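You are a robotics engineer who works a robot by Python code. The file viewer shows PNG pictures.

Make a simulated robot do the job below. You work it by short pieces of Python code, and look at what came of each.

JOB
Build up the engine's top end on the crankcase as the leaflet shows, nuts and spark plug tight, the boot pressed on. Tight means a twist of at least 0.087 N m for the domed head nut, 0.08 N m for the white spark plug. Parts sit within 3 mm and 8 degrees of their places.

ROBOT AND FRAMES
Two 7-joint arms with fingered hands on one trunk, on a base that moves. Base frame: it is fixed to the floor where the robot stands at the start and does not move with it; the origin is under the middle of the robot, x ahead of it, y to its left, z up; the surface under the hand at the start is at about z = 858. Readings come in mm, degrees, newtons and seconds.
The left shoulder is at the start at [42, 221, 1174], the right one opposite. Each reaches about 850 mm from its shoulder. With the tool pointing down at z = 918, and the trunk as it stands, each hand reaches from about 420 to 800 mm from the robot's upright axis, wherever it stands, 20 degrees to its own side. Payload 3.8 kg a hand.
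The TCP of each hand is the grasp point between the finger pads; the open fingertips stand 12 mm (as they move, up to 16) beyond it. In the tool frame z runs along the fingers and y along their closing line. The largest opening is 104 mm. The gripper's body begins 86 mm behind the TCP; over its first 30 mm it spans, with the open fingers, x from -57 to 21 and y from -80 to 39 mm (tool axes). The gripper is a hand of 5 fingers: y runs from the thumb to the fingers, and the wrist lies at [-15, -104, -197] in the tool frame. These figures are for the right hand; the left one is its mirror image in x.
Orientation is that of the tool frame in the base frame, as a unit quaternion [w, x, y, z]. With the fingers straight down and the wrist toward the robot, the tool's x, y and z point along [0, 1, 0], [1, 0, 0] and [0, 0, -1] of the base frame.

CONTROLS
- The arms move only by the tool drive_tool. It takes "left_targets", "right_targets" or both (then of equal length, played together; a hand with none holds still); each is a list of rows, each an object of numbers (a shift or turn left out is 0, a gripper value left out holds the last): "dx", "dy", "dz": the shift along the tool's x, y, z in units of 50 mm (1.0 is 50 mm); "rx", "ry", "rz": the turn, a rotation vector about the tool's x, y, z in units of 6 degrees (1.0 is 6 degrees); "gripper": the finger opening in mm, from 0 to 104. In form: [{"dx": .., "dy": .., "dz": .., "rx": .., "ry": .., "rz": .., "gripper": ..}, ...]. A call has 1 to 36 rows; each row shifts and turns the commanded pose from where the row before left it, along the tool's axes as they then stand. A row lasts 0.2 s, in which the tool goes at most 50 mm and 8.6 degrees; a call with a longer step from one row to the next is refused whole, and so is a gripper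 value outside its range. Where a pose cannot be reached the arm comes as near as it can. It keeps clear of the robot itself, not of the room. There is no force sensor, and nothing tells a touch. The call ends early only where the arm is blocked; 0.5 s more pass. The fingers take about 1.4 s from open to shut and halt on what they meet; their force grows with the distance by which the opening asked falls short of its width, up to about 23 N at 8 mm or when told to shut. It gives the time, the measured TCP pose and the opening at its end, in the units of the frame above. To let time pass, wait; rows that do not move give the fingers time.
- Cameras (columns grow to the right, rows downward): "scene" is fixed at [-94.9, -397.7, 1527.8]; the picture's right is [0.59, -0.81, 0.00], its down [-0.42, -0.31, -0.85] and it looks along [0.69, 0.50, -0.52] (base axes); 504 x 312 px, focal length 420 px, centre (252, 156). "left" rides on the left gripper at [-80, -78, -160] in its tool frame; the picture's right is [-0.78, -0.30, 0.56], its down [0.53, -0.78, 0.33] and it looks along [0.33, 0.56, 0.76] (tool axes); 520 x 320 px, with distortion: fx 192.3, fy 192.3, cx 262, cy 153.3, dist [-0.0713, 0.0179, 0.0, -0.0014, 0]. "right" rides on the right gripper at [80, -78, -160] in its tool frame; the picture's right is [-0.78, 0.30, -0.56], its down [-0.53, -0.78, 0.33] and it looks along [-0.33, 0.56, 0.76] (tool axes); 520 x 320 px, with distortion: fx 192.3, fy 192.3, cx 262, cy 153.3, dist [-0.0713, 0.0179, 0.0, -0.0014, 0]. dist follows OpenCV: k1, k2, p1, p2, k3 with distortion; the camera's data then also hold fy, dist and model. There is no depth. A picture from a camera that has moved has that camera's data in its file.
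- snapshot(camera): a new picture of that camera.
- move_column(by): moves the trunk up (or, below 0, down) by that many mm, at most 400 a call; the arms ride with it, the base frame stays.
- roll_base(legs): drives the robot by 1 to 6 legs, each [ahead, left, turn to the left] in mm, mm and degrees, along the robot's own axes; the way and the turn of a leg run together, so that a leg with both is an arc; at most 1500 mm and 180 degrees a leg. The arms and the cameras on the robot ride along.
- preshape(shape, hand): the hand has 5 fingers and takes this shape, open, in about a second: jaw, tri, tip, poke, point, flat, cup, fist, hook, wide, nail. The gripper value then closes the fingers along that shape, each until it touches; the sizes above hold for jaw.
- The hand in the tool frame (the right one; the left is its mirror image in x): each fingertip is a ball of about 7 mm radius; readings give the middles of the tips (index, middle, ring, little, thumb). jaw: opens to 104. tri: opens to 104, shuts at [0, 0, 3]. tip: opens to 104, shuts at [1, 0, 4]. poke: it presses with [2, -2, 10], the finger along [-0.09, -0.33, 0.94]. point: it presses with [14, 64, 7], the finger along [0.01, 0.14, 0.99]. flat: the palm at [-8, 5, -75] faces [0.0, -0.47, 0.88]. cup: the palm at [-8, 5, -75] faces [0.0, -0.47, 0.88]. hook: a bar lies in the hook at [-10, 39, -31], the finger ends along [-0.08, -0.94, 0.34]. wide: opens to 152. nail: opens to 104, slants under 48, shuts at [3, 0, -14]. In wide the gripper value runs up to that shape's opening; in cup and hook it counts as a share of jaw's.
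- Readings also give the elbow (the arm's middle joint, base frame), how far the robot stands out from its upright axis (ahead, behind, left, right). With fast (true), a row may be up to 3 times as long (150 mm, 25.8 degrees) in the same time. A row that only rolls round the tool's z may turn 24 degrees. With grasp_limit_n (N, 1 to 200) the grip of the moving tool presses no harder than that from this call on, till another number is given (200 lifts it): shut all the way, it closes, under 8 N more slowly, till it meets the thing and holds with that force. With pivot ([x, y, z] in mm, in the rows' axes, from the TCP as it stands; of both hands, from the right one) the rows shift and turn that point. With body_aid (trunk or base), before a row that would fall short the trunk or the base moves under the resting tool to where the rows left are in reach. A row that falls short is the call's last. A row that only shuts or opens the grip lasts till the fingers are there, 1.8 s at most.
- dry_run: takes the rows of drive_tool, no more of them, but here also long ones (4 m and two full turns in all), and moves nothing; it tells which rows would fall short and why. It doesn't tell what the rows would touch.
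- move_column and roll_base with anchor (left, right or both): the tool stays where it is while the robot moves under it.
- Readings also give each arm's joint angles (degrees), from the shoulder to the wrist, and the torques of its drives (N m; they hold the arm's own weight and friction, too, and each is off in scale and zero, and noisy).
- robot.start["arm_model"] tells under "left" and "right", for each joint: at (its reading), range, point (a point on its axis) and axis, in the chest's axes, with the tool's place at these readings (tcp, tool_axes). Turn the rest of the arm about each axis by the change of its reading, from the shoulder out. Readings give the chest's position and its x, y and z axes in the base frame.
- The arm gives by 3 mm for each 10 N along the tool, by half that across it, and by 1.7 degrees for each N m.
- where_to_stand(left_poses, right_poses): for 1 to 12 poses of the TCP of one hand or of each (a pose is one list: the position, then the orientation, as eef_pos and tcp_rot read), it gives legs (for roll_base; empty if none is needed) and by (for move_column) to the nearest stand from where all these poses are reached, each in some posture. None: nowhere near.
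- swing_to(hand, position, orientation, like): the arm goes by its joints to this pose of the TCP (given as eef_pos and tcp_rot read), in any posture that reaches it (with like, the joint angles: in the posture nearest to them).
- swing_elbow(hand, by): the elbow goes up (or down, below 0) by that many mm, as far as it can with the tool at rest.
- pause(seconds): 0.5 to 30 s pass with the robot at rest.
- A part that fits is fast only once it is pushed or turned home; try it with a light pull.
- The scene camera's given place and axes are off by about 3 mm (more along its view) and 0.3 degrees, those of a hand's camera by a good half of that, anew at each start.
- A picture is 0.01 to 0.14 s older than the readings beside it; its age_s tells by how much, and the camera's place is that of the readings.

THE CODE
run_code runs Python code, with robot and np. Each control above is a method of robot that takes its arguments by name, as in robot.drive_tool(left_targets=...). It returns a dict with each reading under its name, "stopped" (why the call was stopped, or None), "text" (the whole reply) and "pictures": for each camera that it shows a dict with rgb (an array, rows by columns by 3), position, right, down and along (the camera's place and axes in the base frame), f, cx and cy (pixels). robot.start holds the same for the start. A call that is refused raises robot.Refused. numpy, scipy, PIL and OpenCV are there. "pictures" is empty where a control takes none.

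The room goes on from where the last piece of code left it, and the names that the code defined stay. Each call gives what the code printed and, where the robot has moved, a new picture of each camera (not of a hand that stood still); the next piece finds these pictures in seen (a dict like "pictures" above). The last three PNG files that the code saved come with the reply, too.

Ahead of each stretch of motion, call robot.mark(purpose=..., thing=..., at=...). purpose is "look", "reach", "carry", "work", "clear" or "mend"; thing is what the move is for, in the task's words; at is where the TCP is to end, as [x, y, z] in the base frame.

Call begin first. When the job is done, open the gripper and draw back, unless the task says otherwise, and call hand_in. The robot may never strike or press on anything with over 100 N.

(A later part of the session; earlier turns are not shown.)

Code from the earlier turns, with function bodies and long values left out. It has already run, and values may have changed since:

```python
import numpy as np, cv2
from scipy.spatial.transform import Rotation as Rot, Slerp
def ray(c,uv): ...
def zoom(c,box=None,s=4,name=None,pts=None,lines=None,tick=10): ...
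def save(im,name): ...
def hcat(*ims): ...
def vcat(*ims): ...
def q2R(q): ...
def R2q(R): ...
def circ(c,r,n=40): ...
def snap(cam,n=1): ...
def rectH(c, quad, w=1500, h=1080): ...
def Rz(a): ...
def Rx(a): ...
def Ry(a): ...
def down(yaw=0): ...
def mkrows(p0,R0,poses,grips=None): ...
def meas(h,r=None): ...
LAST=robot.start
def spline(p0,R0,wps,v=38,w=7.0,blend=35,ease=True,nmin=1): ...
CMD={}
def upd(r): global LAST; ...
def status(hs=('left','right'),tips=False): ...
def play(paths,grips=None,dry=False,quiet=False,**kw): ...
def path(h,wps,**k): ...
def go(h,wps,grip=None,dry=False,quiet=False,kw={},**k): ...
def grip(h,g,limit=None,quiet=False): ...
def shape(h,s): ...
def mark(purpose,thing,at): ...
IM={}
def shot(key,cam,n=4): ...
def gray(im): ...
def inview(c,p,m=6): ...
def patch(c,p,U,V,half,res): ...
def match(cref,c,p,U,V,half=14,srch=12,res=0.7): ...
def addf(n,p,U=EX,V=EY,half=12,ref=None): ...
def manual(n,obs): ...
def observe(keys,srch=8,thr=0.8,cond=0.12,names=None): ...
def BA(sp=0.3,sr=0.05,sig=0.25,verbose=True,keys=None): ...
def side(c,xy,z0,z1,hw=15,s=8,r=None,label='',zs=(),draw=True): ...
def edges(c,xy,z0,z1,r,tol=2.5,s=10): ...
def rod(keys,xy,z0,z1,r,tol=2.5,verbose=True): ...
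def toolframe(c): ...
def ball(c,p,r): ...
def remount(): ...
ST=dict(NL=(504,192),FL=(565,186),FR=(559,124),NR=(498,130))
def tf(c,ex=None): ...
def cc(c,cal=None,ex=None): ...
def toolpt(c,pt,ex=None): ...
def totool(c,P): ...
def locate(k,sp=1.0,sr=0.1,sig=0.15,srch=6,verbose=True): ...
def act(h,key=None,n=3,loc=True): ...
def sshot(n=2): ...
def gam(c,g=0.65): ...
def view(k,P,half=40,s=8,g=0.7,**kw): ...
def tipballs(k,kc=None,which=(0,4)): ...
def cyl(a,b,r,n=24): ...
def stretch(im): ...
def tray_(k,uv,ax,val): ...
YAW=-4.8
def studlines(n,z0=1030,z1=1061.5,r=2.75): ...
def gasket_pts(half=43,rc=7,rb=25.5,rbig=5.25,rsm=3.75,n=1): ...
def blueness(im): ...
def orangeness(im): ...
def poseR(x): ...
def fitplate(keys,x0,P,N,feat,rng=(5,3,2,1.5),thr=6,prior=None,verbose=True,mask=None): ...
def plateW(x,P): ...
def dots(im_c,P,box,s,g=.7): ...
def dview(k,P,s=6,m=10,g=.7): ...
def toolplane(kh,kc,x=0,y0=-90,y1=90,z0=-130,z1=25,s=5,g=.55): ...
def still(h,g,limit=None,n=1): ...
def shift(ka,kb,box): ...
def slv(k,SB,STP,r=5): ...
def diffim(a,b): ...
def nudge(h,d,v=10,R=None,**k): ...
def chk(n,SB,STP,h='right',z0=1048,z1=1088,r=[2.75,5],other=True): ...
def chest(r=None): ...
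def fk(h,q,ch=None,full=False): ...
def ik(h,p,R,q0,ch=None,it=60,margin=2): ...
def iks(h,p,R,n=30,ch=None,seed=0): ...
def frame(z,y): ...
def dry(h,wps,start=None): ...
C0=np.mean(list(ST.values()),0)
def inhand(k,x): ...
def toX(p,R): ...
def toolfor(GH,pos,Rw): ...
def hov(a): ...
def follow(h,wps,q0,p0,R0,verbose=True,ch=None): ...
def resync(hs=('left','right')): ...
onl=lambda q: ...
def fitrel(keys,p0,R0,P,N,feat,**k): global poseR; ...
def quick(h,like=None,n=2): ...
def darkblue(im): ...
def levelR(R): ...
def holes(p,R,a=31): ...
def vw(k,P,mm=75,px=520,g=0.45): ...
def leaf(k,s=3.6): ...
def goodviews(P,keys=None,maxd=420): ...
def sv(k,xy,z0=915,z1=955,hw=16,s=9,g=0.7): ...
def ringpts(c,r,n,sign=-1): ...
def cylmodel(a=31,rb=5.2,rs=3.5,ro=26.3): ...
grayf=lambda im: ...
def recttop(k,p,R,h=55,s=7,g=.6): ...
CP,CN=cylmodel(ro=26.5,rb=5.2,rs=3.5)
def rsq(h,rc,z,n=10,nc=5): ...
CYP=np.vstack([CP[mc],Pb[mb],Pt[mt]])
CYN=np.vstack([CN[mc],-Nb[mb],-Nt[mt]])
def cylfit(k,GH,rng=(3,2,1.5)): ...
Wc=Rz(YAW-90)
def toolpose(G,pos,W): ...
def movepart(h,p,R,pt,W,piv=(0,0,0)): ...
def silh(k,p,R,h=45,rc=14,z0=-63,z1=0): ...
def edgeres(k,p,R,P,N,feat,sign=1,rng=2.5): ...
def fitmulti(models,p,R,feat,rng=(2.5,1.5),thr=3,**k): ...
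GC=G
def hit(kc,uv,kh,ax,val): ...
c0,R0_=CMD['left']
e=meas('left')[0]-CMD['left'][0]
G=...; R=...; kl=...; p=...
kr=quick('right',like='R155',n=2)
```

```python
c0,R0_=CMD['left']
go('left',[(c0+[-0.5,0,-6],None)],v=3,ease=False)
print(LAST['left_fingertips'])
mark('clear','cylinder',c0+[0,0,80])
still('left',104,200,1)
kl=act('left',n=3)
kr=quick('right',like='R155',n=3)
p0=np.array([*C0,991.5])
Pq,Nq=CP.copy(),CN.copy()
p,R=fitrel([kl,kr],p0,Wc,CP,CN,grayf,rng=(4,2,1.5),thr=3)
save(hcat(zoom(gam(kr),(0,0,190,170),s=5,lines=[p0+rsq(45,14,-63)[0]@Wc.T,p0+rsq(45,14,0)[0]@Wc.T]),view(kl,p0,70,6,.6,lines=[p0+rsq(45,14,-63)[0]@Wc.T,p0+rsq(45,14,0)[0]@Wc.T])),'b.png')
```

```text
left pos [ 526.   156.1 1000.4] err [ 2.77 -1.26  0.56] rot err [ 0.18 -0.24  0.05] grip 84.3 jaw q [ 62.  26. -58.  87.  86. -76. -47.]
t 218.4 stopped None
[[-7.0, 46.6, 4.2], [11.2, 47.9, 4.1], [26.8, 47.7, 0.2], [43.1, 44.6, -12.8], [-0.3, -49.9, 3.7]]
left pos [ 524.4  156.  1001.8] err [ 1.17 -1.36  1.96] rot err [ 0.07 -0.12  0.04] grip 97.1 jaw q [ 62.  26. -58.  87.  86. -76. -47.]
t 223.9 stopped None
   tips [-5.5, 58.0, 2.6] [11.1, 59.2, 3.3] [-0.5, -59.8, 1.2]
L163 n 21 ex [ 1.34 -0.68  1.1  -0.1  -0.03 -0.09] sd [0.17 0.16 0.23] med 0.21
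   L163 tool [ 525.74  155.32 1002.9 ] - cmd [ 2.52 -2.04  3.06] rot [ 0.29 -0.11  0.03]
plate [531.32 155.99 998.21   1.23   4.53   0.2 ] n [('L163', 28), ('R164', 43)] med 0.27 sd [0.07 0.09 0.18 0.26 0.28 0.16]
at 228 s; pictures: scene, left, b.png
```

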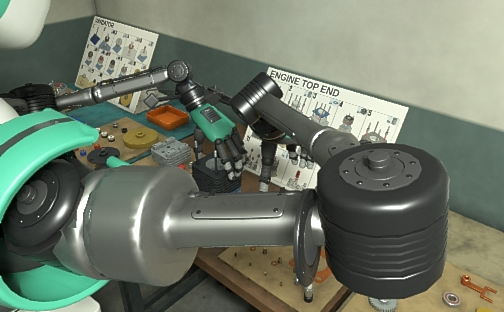

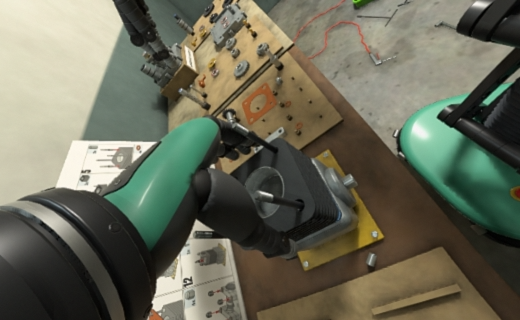

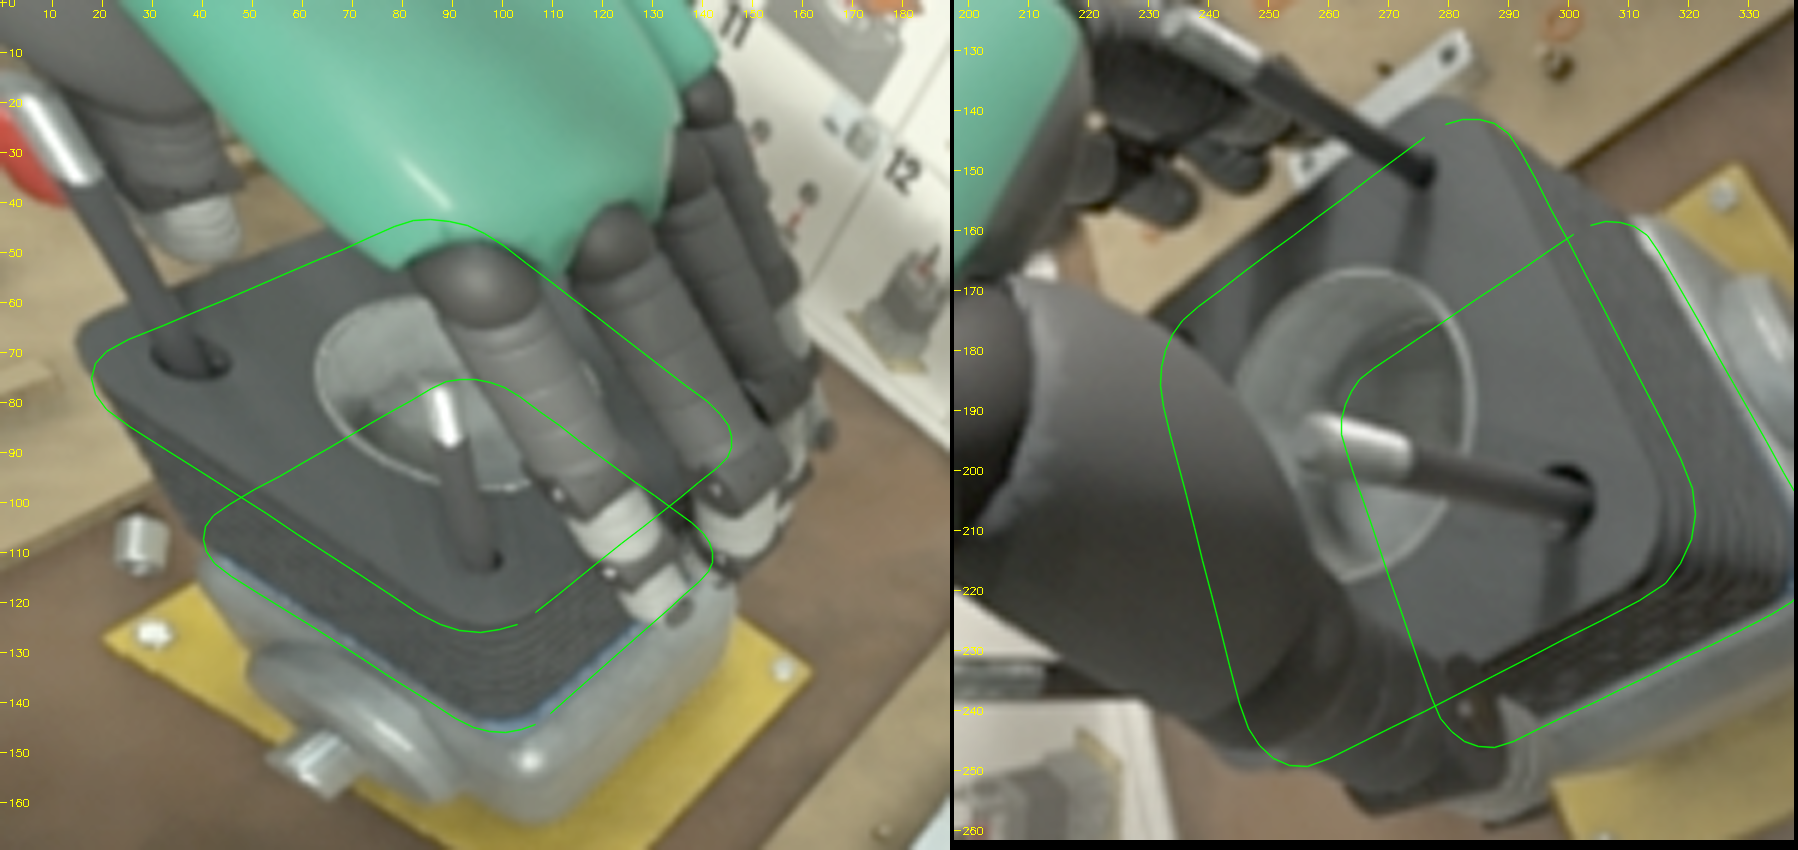

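```python
kl=quick('left',like='L163',n=3);kr=quick('right',like='R155',n=3);ks=sshot(3)
p0=np.array([*C0,999.5])
ring=ringpts((0,0,0),26.5,40,+1)
P_,N_=silh(kr,p0,Wc)
p,R=fitmulti({kl:(CYP,CYN),kr:(np.vstack([P_,ring[0]]),np.vstack([-N_,ring[1]]))},p0,Wc,grayf,rng=(3,2,1.5))
print(Rot.from_matrix(R@Wc.T).as_rotvec(degrees=True),LAST['time_s'])
ln=[p+rsq(45,14,-63)[0]@R.T,p+rsq(45,14,0)[0]@R.T,p+ring[0]@R.T]
save(hcat(zoom(gam(kr,.5),(0,40,170,170),s=6,lines=ln),view(kl,p0-[0,0,20],65,6,.5,lines=ln)),'a.png')
save(hcat(zoom(gam(kr,.5),(30,95,160,165),s=8),view(ks,p0-[0,0,40],30,10,.5,lines=ln)),'b.png')
```

```text
plate [ 530.96  155.34 1001.03    1.6     1.39   -0.37] n [('L165', 63), ('R166', 57)] med 0.21 sd [0.07 0.07 0.1  0.12 0.11 0.14]
[ 1.6   1.39 -0.37] 223.9
at 232 s; pictures: a.png, b.png
```

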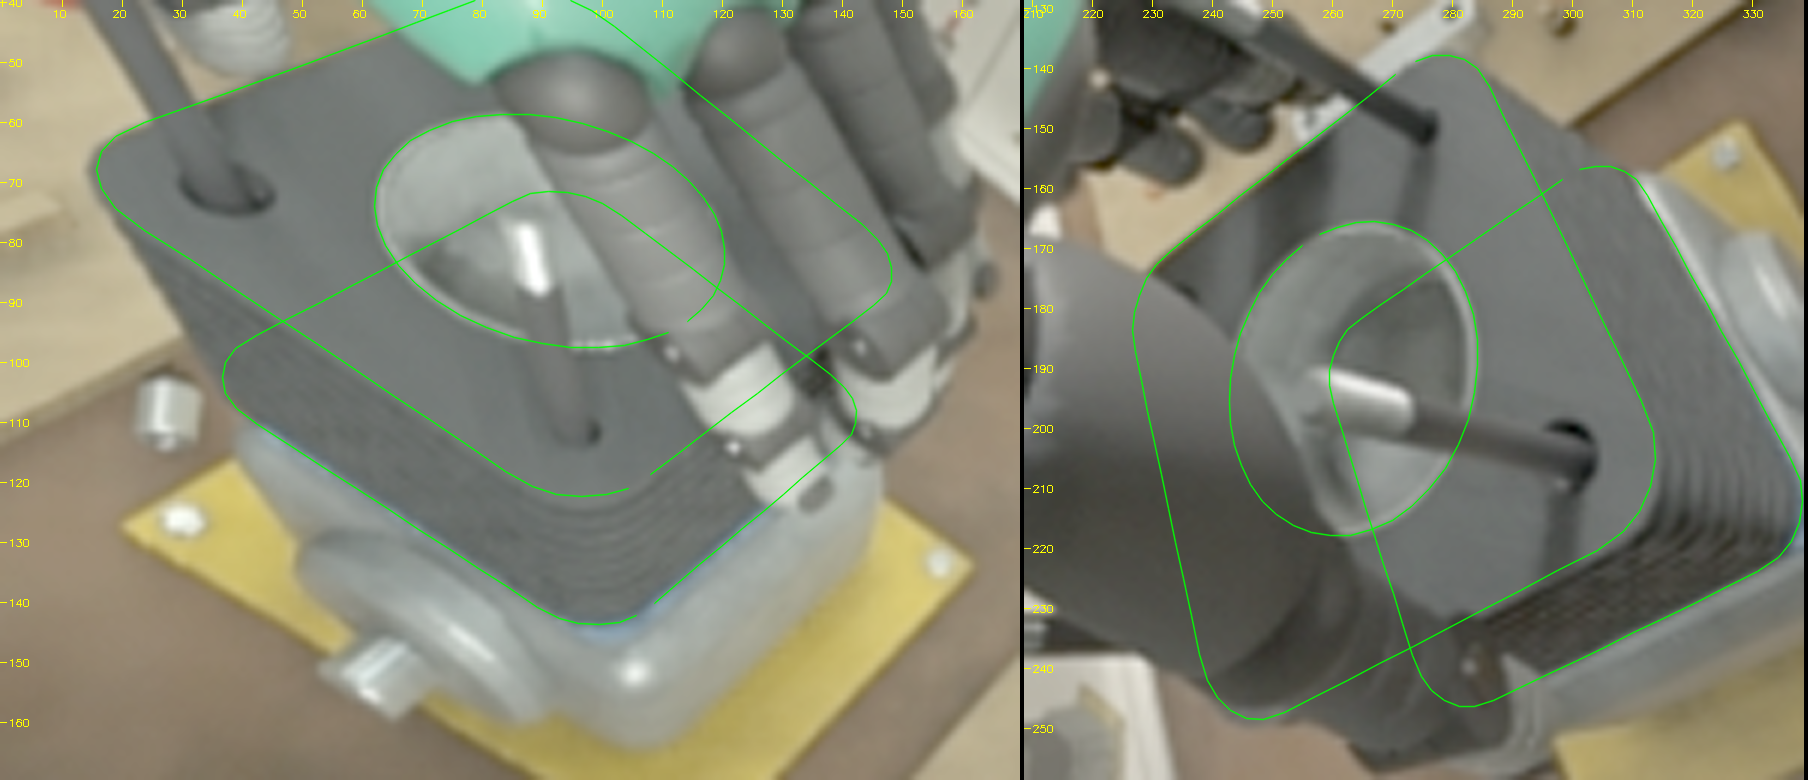

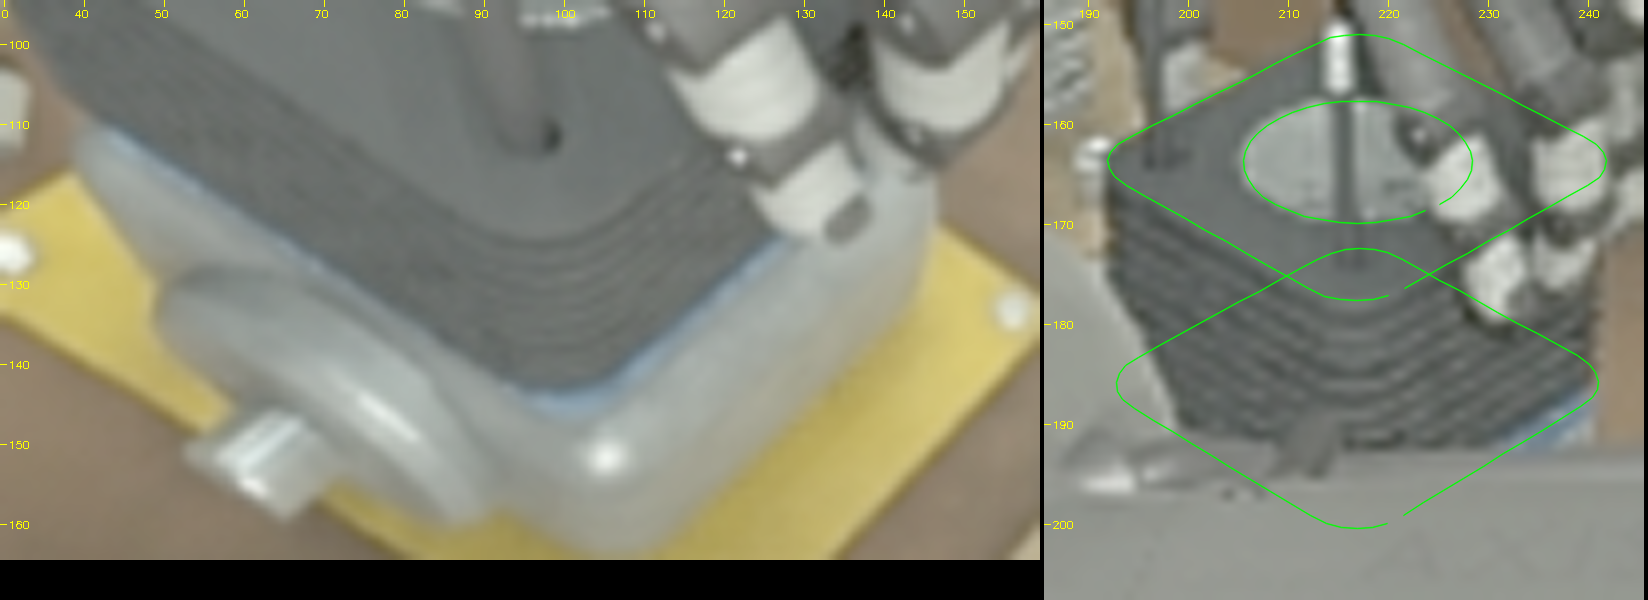

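```python
c0,R0_=CMD['left']
Rp=down(YAW-90)@Rx(-2)
off=np.array([2.3,-1.6,1.5])
pc=np.array([C0[0]-3.5,C0[1]-0.5,0])-off
mark('work','cylinder',[C0[0]-3.5,C0[1],1002])
go('left',[(pc+[0,0,1019],Rp)],v=12,quiet=True)
still('left',64,None,1)
print(LAST['left_fingertips'])
go('left',[(pc+[0,0,1010],Rp)],v=4,ease=False)
print(LAST['left_fingertips'])
def cylnow(z=1000,n=2):
    kr=quick('right',like='R155',n=n);kl=act('left',n=n)
    best=None
    for z_ in ([z] if np.isscalar(z) else z):
        p0=np.array([*C0,z_]);P_,N_=silh(kr,p0,Wc)
        p,R=fitmulti({kl:(CYP,CYN),kr:(np.vstack([P_,ring[0]]),np.vstack([-N_,ring[1]]))},p0,Wc,grayf,rng=(3,2,1.5))
    ln=[p+rsq(45,14,-63)[0]@R.T,p+rsq(45,14,0)[0]@R.T,p+ring[0]@R.T]
    save(hcat(zoom(gam(kr,.5),(0,30,170,170),s=6,lines=ln),view(kl,p0-[0,0,20],65,6,.5,lines=ln)),'a.png')
    return p,R
p,R=cylnow([992,1000])
```

```text
left pos [ 525.   156.8 1018.1] err [ 0.89 -1.35  0.6 ] rot err [-0.08 -0.31 -0.01] grip 63.7 jaw q [ 63.  26. -56.  85.  89. -78. -46.]
t 236.0 stopped None
   tips [-6.2, 39.2, 3.4] [11.1, 40.4, 4.4] [-0.4, -39.8, 3.1]
[[-6.2, 39.2, 3.4], [11.1, 40.4, 4.4], [27.1, 40.2, -0.1], [42.6, 41.8, -11.8], [-0.4, -39.8, 3.1]]
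left pos [ 525.8  155.5 1016.4] err [ 1.69 -2.65  7.9 ] rot err [ 0.37 -0.56 -0.01] grip 64.9 jaw q [ 63.  25. -57.  85.  88. -78. -46.]
t 236.8 stopped None
[[-6.2, 39.2, 3.4], [11.1, 40.4, 4.4], [27.1, 40.2, -0.1], [42.6, 41.8, -11.8], [0.0, -40.9, 3.3]]
L169 n 22 ex [ 1.11 -0.13  0.29 -0.1   0.02 -0.01] sd [0.18 0.17 0.25] med 0.27
   L169 tool [ 526.91  155.37 1016.69] - cmd [ 2.79 -2.79  8.19] rot [ 0.51 -0.77  0.03]
plate [ 530.76  156.23 1001.58    1.21    1.43   -0.1 ] n [('L169', 63), ('R168', 58)] med 0.20 sd [0.07 0.07 0.11 0.11 0.1  0.13]
plate [ 530.74  156.18 1001.67    1.25    1.43   -0.08] n [('L169', 63), ('R168', 58)] med 0.20 sd [0.07 0.07 0.1  0.11 0.1  0.13]
at 237 s; pictures: scene, left, a.png
```

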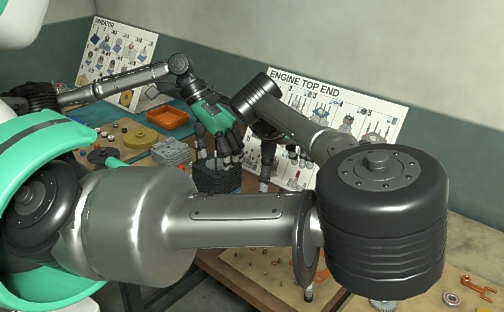

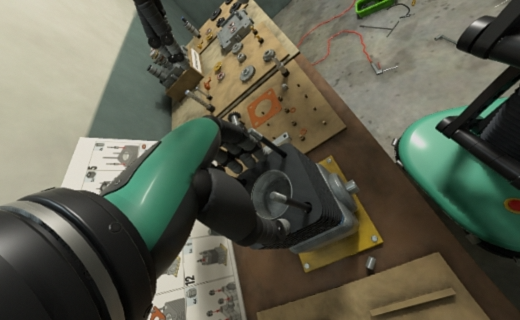

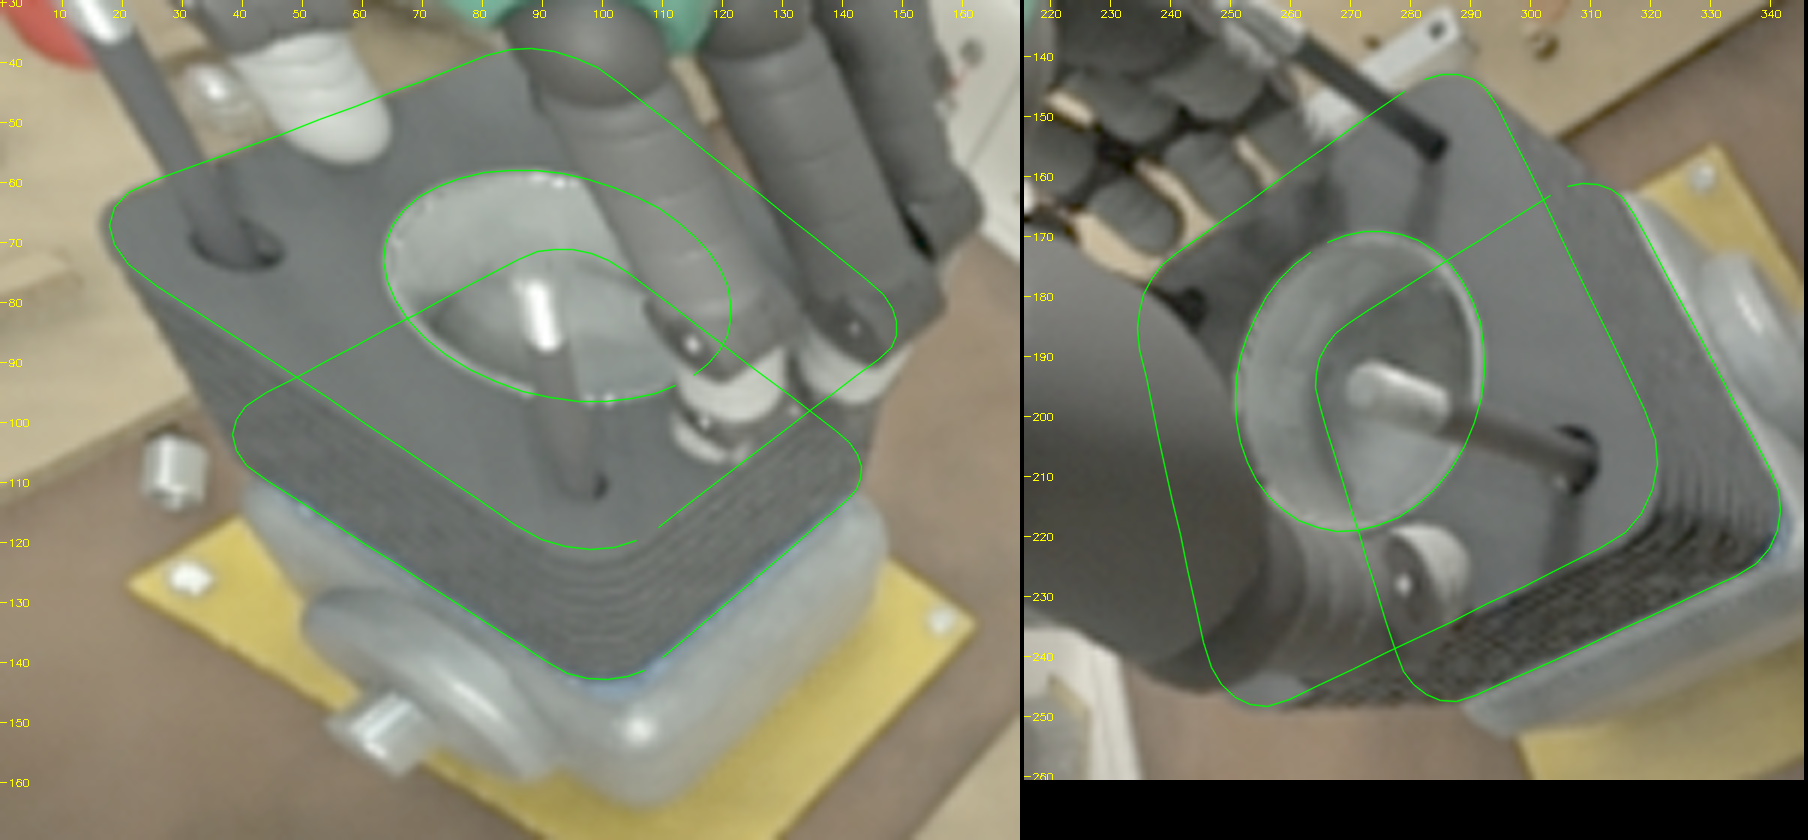

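```python
c0,R0_=CMD['left']
c1=c0+[0,0,1.5]
seq=[]
for a,yw in[(135,0),(135,1.5),(90,2),(45,1),(0,0),(-45,-1.5),(-90,-2),(-135,-1),(180,0),(135,-2),(135,0)]:
    seq.append((c1+3.0*np.array([np.cos(np.radians(a)),np.sin(np.radians(a)),0])+[-0.8,0.8,0],Rz(yw)@R0_))
seq.append((c1+[-0.8,0.8,0],R0_))
play({'left':seq})
print(LAST['left_fingertips'])
p,R=cylnow([992,1000])
```

```text
left pos [ 524.4  156.9 1015.7] err [ 1.09 -2.05  5.7 ] rot err [ 0.49 -0.57 -0.23] grip 64.9 jaw q [ 64.  26. -58.  86.  89. -78. -46.]
t 239.6 stopped None
[[-6.2, 39.2, 3.4], [11.1, 40.4, 4.4], [27.1, 40.2, -0.1], [42.0, 41.5, -11.6], [0.2, -39.7, 3.3]]
L171 n 22 ex [ 2.01 -0.39  1.09 -0.07 -0.1  -0.05] sd [0.17 0.17 0.26] med 0.24
   L171 tool [ 526.41  156.51 1016.79] - cmd [ 3.09 -2.45  6.79] rot [ 0.71 -0.81 -0.32]
plate [ 531.1   155.93 1000.97    1.53    1.44   -0.03] n [('L171', 63), ('R170', 59)] med 0.17 sd [0.07 0.07 0.1  0.11 0.09 0.13]
plate [ 531.06  155.9  1001.04    1.53    1.41   -0.06] n [('L171', 63), ('R170', 59)] med 0.19 sd [0.07 0.07 0.1  0.12 0.09 0.13]
at 240 s; pictures: scene, a.png
```

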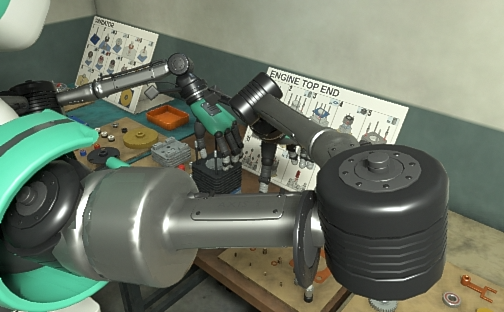

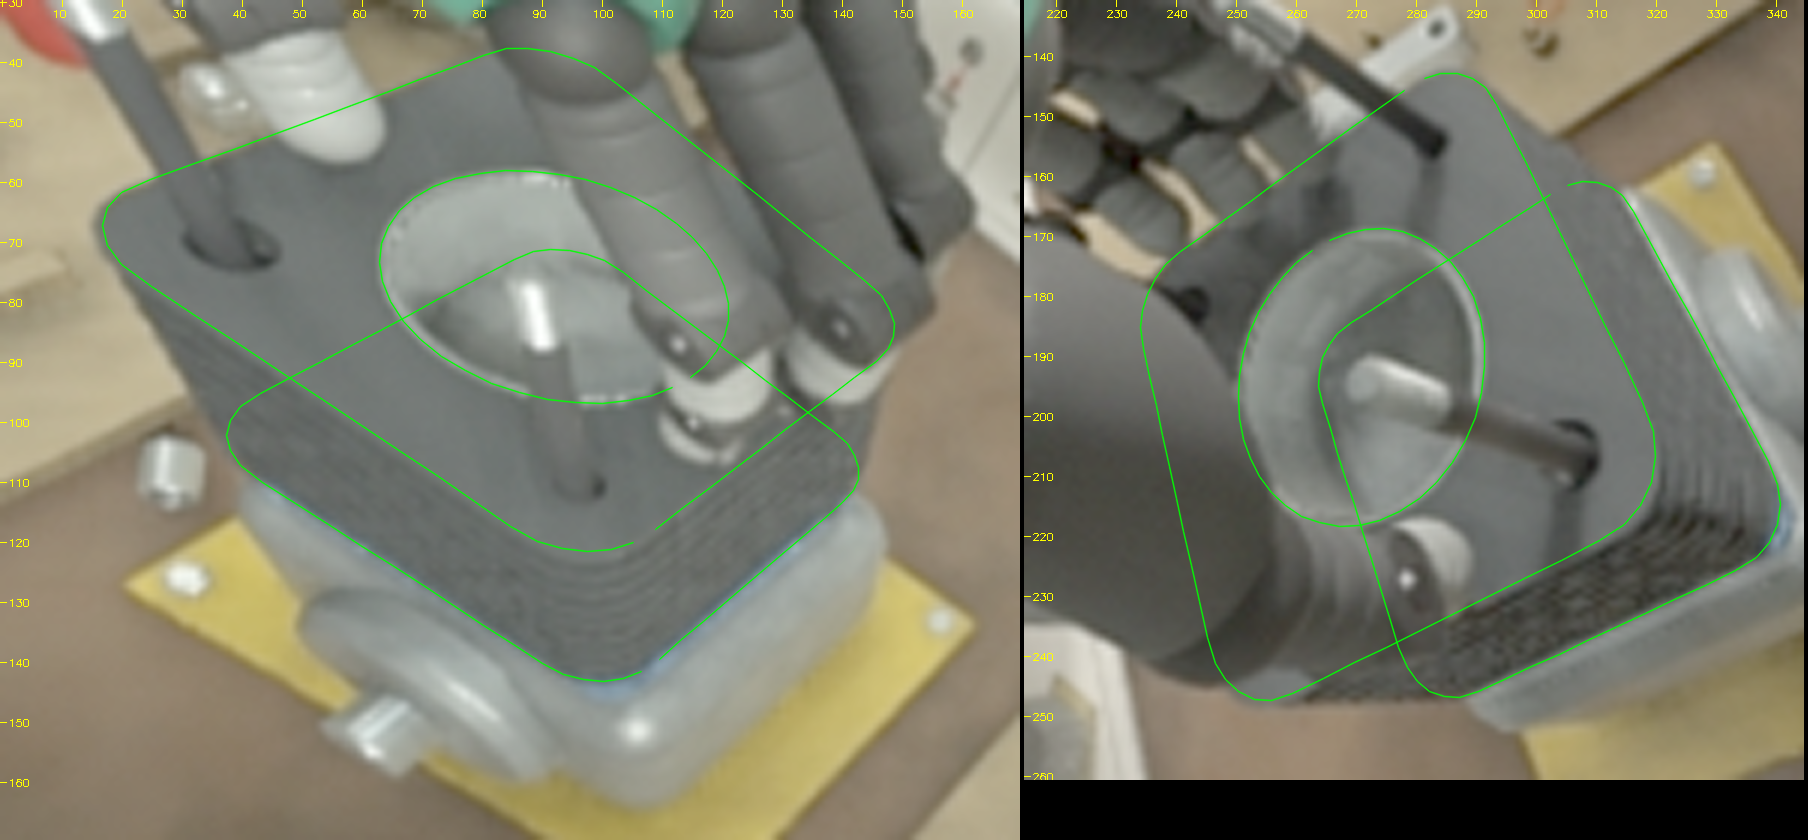

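```python
Rp=down(YAW-90)
off=np.array([2.3,-1.8,1.8])
pc=np.array([C0[0]-3.0,C0[1]-1.2,0])-off
mark('mend','cylinder',[C0[0]-3,C0[1]-1.2,999])
go('left',[(pc+[0,0,1022],Rp)],v=12,quiet=True)
still('left',104,None,1)
go('left',[(pc+[0,0,999.0],Rp)],v=6)
print(LAST['left_fingertips'])
p,R=cylnow(1001)
print('in tool',totool(list(IM)[-1],p))
```

```text
left pos [ 525.   157.4 1020.4] err [ 0.39 -0.25  0.2 ] rot err [-0.12 -0.22  0.21] grip 102.1 jaw q [ 65.  26. -58.  86.  89. -78. -44.]
t 241.2 stopped None
   tips [-5.8, 57.5, 3.0] [10.8, 58.8, 4.1] [-0.3, -59.4, 2.4]
left pos [525.4 156.  997.7] err [ 0.79 -1.65  0.5 ] rot err [-0.13 -0.34  0.1 ] grip 102.3 jaw q [ 63.  25. -59.  85.  87. -77. -46.]
t 242.9 stopped None
[[-6.8, 59.1, 3.5], [10.8, 58.8, 4.1], [27.3, 59.5, -0.9], [42.5, 57.0, -18.7], [0.3, -60.0, 2.3]]
L173 n 20 ex [ 1.32 -0.77  0.66 -0.04 -0.01  0.04] sd [0.16 0.17 0.32] med 0.23
   L173 tool [526.72 155.23 998.36] - cmd [ 2.11 -2.42  1.16] rot [-0.03 -0.59  0.11]
plate [ 530.97  155.94 1000.4     1.33    1.42   -0.27] n [('L173', 63), ('R172', 51)] med 0.21 sd [0.07 0.07 0.1  0.12 0.1  0.14]
in tool [ 4.2  -1.06 -2.  ]
at 243 s; pictures: scene, left, a.png
```

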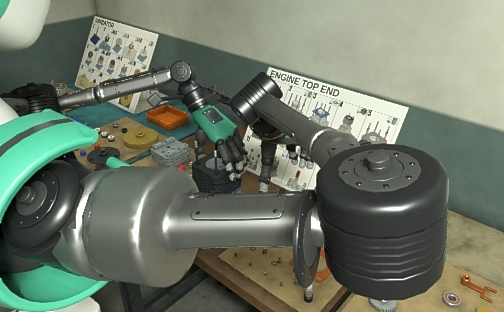

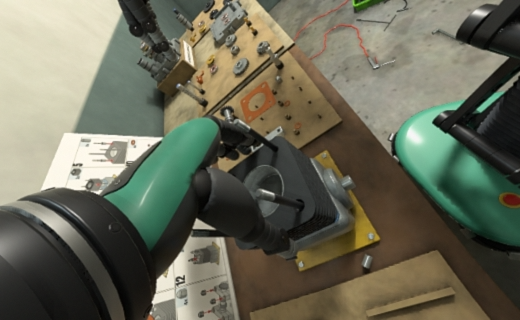

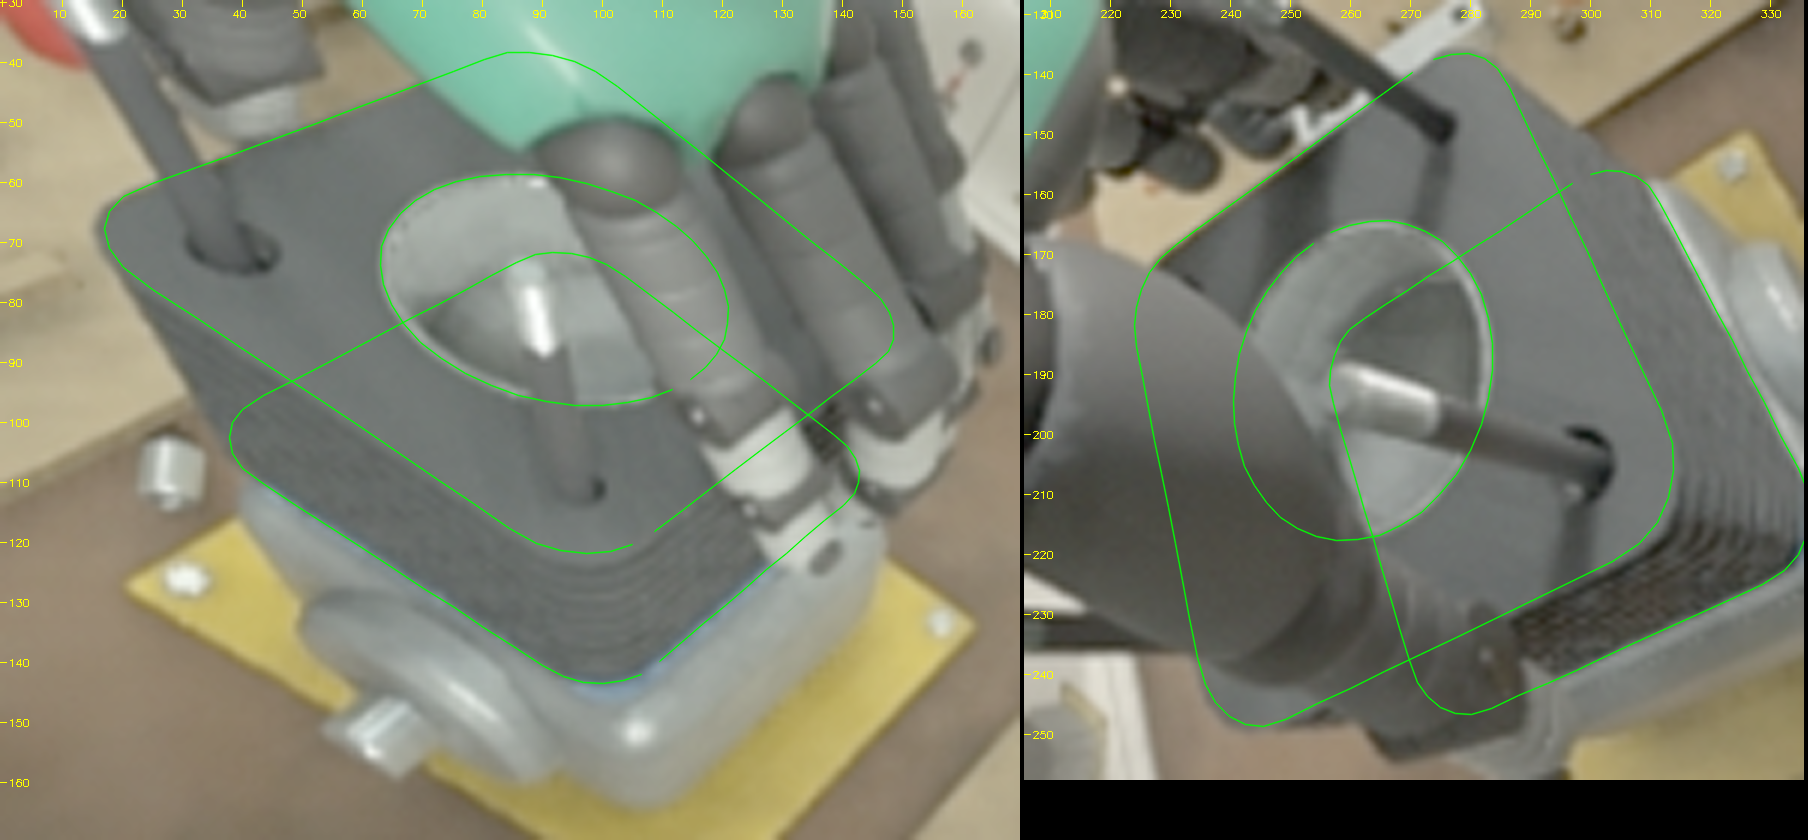

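```python
still('left',0,200,1)
p,R=cylnow(1001)
c1,R1=movepart('left',p,R,[C0[0]+0.2,C0[1],942.5],Wc,piv=(0,0,-63))
print(c1-CMD['left'][0])
go('left',[(c1,R1)],v=2.5,w=1,ease=False)
print(LAST['left_fingertips'],LAST['left_joint torques'])
p,R=cylnow(1005)
print('in tool',totool(list(IM)[-1],p));holes(p+R@[0,0,-63],R)
```

```text
left pos [525.5 156.3 997.4] err [ 0.89 -1.35  0.2 ] rot err [-0.13 -0.34  0.1 ] grip 84.3 jaw q [ 63.  25. -59.  85.  87. -77. -46.]
t 244.0 stopped None
   tips [-5.8, 48.2, 4.4] [11.3, 49.0, 3.5] [0.0, -51.7, 3.1]
L175 n 20 ex [ 1.46 -0.82  0.82 -0.04 -0.02  0.02] sd [0.16 0.17 0.31] med 0.26
   L175 tool [526.96 155.48 998.22] - cmd [ 2.35 -2.17  1.02] rot [ 0.02 -0.62  0.08]
plate [ 530.88  155.85 1000.71    1.51    1.25   -0.28] n [('L175', 61), ('R174', 56)] med 0.20 sd [0.07 0.07 0.1  0.11 0.1  0.13]
[-0.71  1.12  4.71]
left pos [524.8 158.3 998.1] err [ 0.89 -0.47 -3.81] rot err [ 0.53 -0.08  0.05] grip 83.6 jaw q [ 62.  26. -58.  86.  87. -76. -46.]
t 244.7 stopped None
[[-5.8, 48.2, 4.4], [10.5, 49.7, 3.6], [27.6, 53.6, 0.4], [42.8, 44.2, -12.9], [0.7, -48.4, 1.8]] [17.05, -0.63, 9.94, 5.34, 1.59, 1.1, 0.31]
L177 n 24 ex [ 2.11 -1.34  1.17  0.05  0.03 -0.04] sd [0.16 0.15 0.26] med 0.28
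   L177 tool [526.91 156.96 999.27] - cmd [ 3.   -1.81 -2.64] rot [ 0.87 -0.27 -0.07]
plate [ 531.06  155.77 1001.47    1.56    1.35   -0.03] n [('L177', 62), ('R176', 59)] med 0.29 sd [0.07 0.08 0.12 0.12 0.12 0.13]
in tool [ 4.29  0.87 -2.07]
NR [496.08 129.21 938.53] [-0.3   0.69]
FL [563.08 185.76 938.49] [-0.38  0.22]
FR [557.84 124.01 936.93] [-0.35  0.51]
NL [501.31 190.96 940.09] [-0.32  0.3 ]
at 245 s; pictures: scene, left, a.png
```

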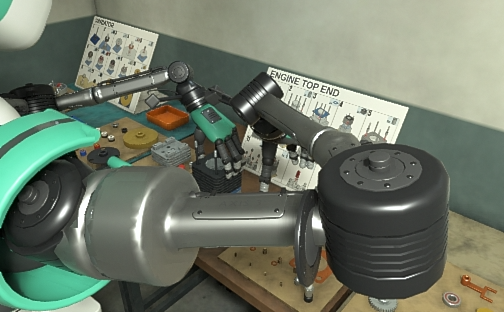

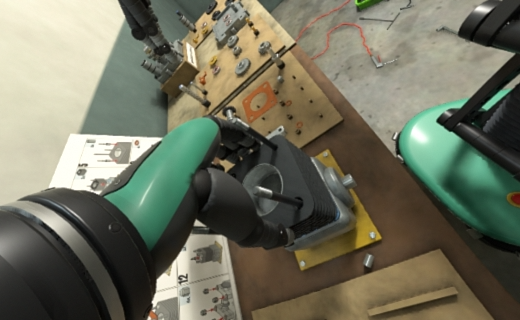

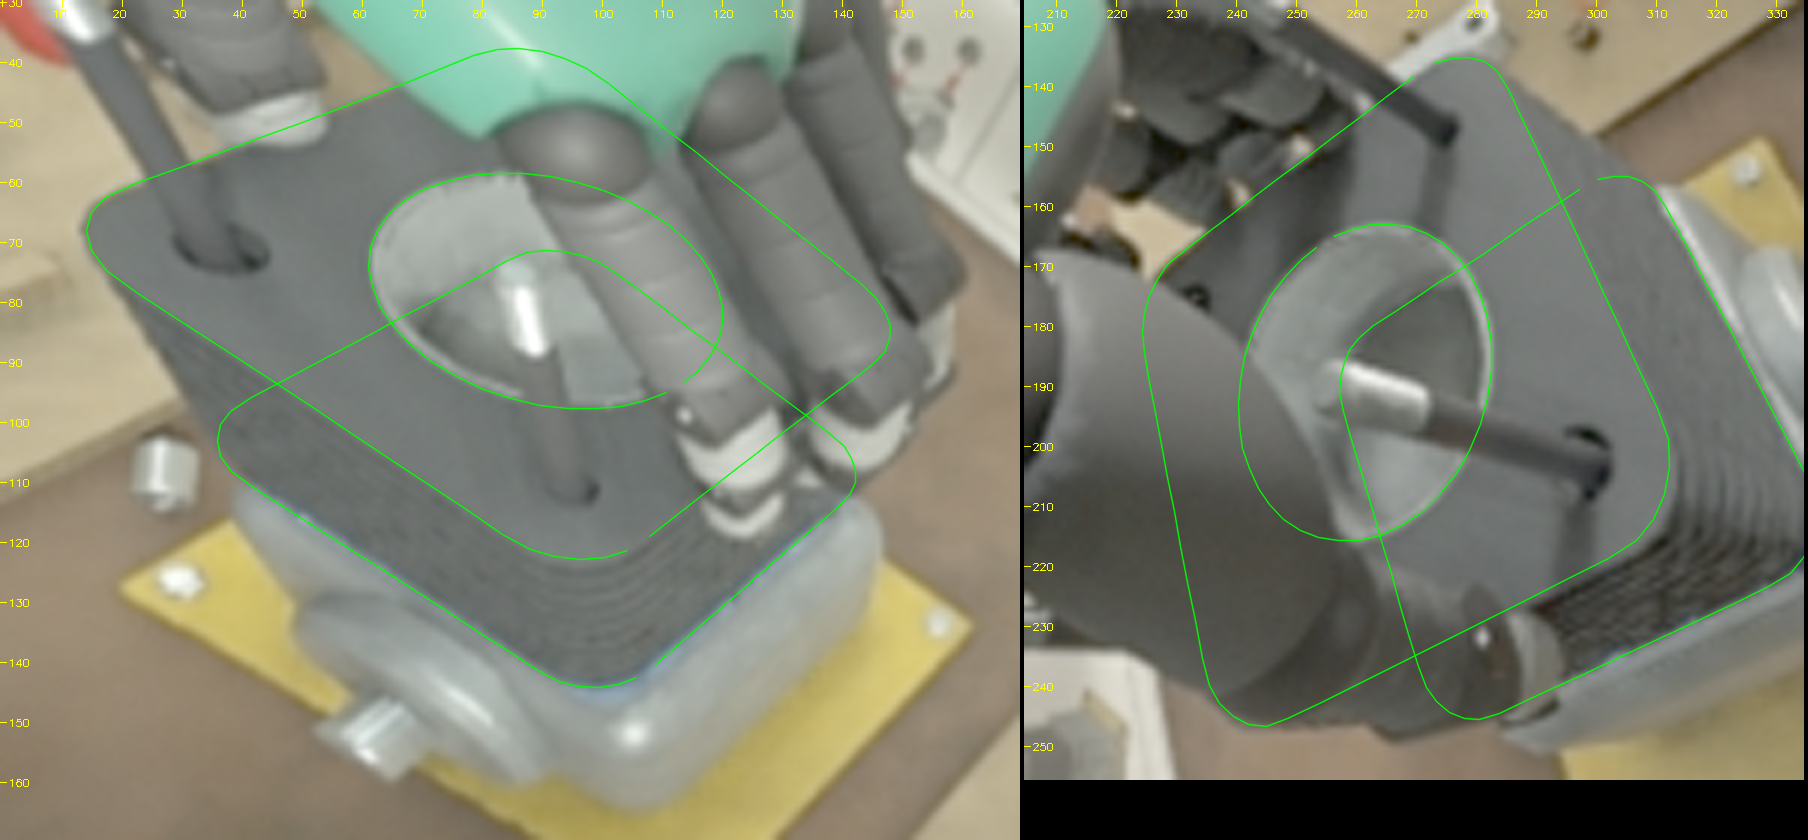

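```python
c0,R0_=CMD['left']
R1=Rot.from_rotvec([-1.2,-1.2,0],degrees=True).as_matrix()@R0_
go('left',[(c0+[-3.2,2.5,-3],R1)],v=3,w=1,ease=False)
print(LAST['left_fingertips'],LAST['left_joint torques'])
def cylnow(z=1000,n=2):
    kr=act('right',n=n);kl=act('left',n=n)
    for z_ in ([z] if np.isscalar(z) else z):
        p0=np.array([*C0,z_]);P_,N_=silh(kr,p0,Wc)
        p,R=fitmulti({kl:(CYP,CYN),kr:(np.vstack([P_,ring[0]]),np.vstack([-N_,ring[1]]))},p0,Wc,grayf,rng=(3,2,1.5))
    ln=[p+rsq(45,14,-63)[0]@R.T,p+rsq(45,14,0)[0]@R.T,p+ring[0]@R.T]
    save(hcat(zoom(gam(kr,.5),(0,30,170,170),s=6,lines=ln),view(kl,p0-[0,0,20],65,6,.5,lines=ln)),'a.png')
    return p,R
p,R=cylnow(1001)
print('in tool',totool(list(IM)[-1],p));holes(p+R@[0,0,-63],R)
```

```text
left pos [523.7 158.6 999.5] err [ 2.99 -2.67  0.59] rot err [0.55 0.25 0.06] grip 83.7 jaw q [ 61.  28. -58.  88.  87. -74. -47.]
t 245.4 stopped None
[[-5.8, 48.2, 4.4], [10.5, 49.7, 3.6], [27.6, 53.6, 0.4], [43.6, 43.0, -13.0], [0.9, -48.1, 2.9]] [14.29, -0.03, 8.17, 5.33, 1.75, 0.03, 0.18]
R178 n 79 ex [-0.45 -1.02  0.52  0.02  0.01  0.12] sd [0.2  0.2  0.32] med 0.12
   R178 tool [ 480.75  -51.72 1081.72] - cmd [ 0.75 -1.72  1.72] rot [ 0.   -0.17 -0.39]
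L179 n 24 ex [ 2.82  0.08  0.2  -0.07 -0.01 -0.02] sd [0.15 0.15 0.24] med 0.20
   L179 tool [526.52 158.68 999.7 ] - cmd [ 5.81 -2.59  0.79] rot [ 0.81 -0.1   0.09]
plate [ 531.12  157.05 1002.19    0.77    1.47   -0.24] n [('L179', 63), ('R178', 63)] med 0.21 sd [0.06 0.07 0.11 0.12 0.11 0.13]
in tool [ 4.82  1.33 -2.23]
NR [495.9  129.74 939.7 ] [-0.47  1.23]
FL [563.1  186.06 938.74] [-0.36  0.52]
FR [557.64 124.3  938.05] [-0.55  0.81]
NL [501.36 191.5  940.39] [-0.28  0.84]
at 245 s; pictures: scene, a.png
```

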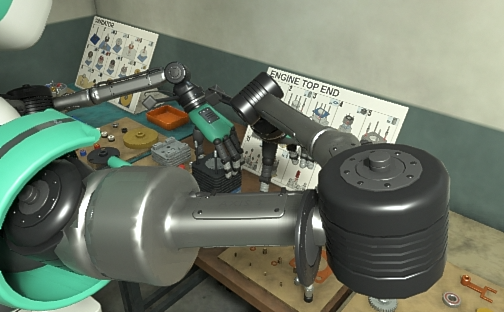

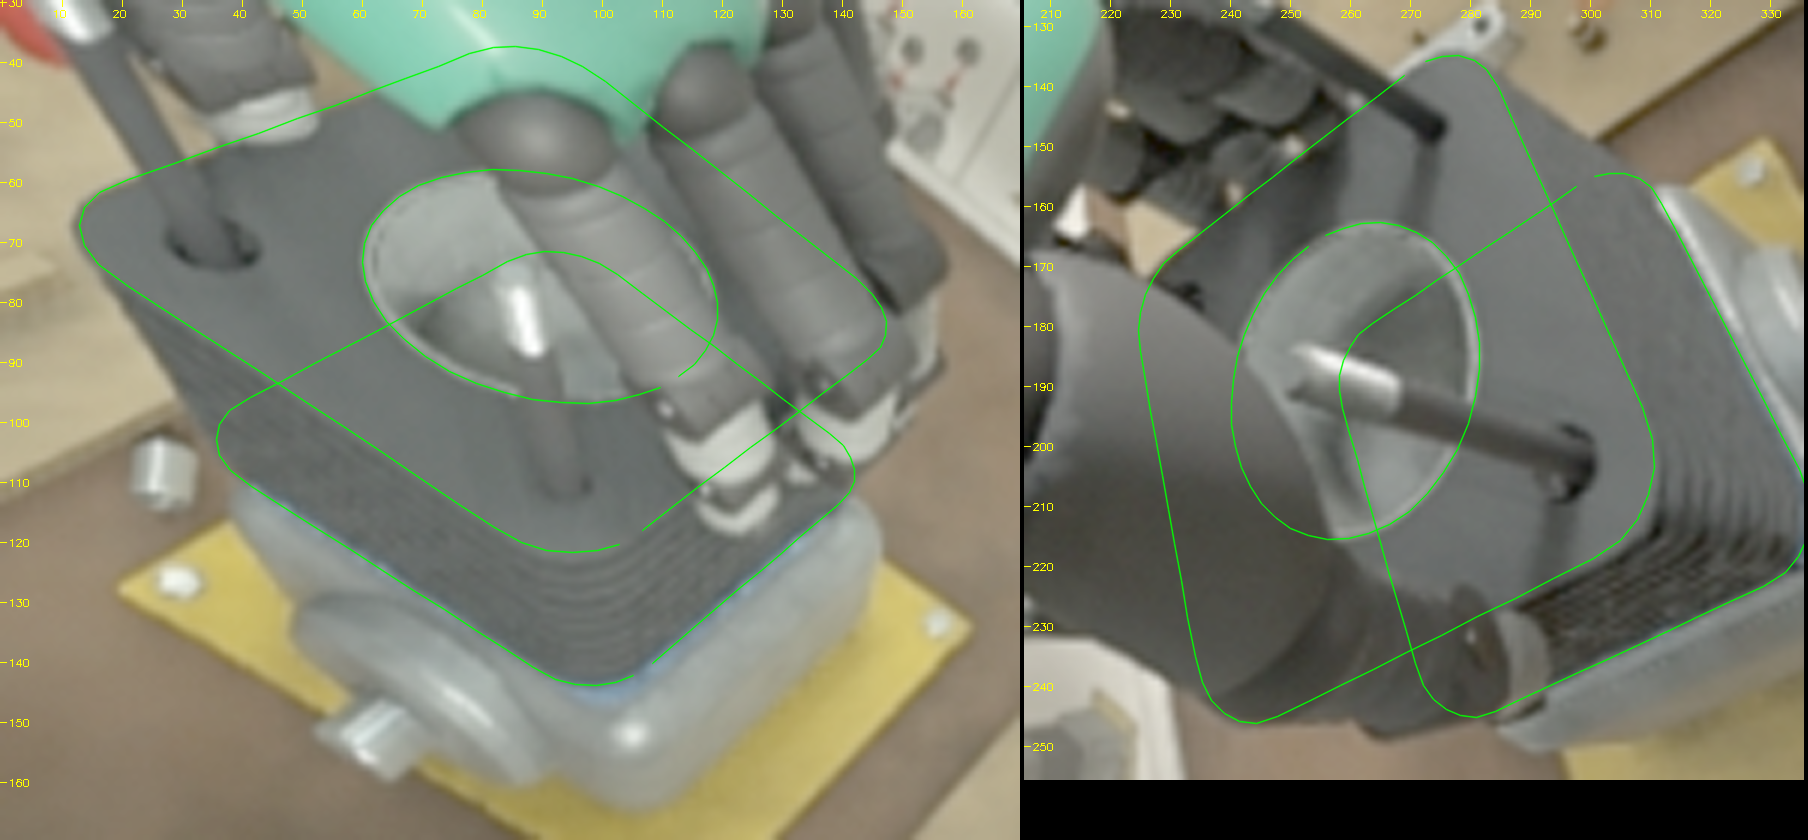

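```python
c0,R0_=CMD['left']
go('left',[(c0+[2.8,-1.6,9],R0_)],v=4,w=1,ease=False)
print(LAST['left_fingertips'],LAST['left_joint torques'])
p,R=cylnow(1006)
print('in tool',totool(list(IM)[-1],p));holes(p+R@[0,0,-63],R)
```

```text
left pos [ 524.5  158.8 1002.8] err [ 0.99 -0.87 -5.11] rot err [0.08 0.04 0.05] grip 83.2 jaw q [ 61.  28. -57.  88.  87. -75. -47.]
t 246.5 stopped None
[[-5.8, 48.2, 4.4], [10.5, 49.7, 3.6], [28.4, 53.9, 0.8], [43.2, 44.8, -13.0], [-0.9, -48.7, 2.9]] [20.06, -1.25, 12.85, 6.65, 1.94, 1.92, 0.12]
R180 n 79 ex [-0.63 -0.94  0.17  0.05  0.01  0.1 ] sd [0.18 0.19 0.23] med 0.10
   R180 tool [ 480.47  -51.04 1081.37] - cmd [ 0.47 -1.04  1.37] rot [-0.   -0.13  0.11]
L181 n 22 ex [ 2.87 -0.48  0.5  -0.05  0.05  0.01] sd [0.16 0.16 0.26] med 0.20
   L181 tool [ 527.37  158.32 1003.3 ] - cmd [ 3.87 -1.35 -4.61] rot [ 0.29 -0.1   0.11]
plate [ 530.94  157.14 1005.3    -0.32    1.18    0.64] n [('L181', 56), ('R180', 61)] med 0.20 sd [0.06 0.07 0.1  0.14 0.1  0.14]
in tool [ 3.73  0.97 -1.79]
NR [496.48 128.12 943.16] [ 0.1  -0.39]
FL [562.8  185.45 941.47] [-0.66 -0.09]
FR [558.3  123.61 941.91] [0.11 0.12]
NL [500.97 189.95 942.72] [-0.66 -0.71]
at 246 s; pictures: scene, left, a.png
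```

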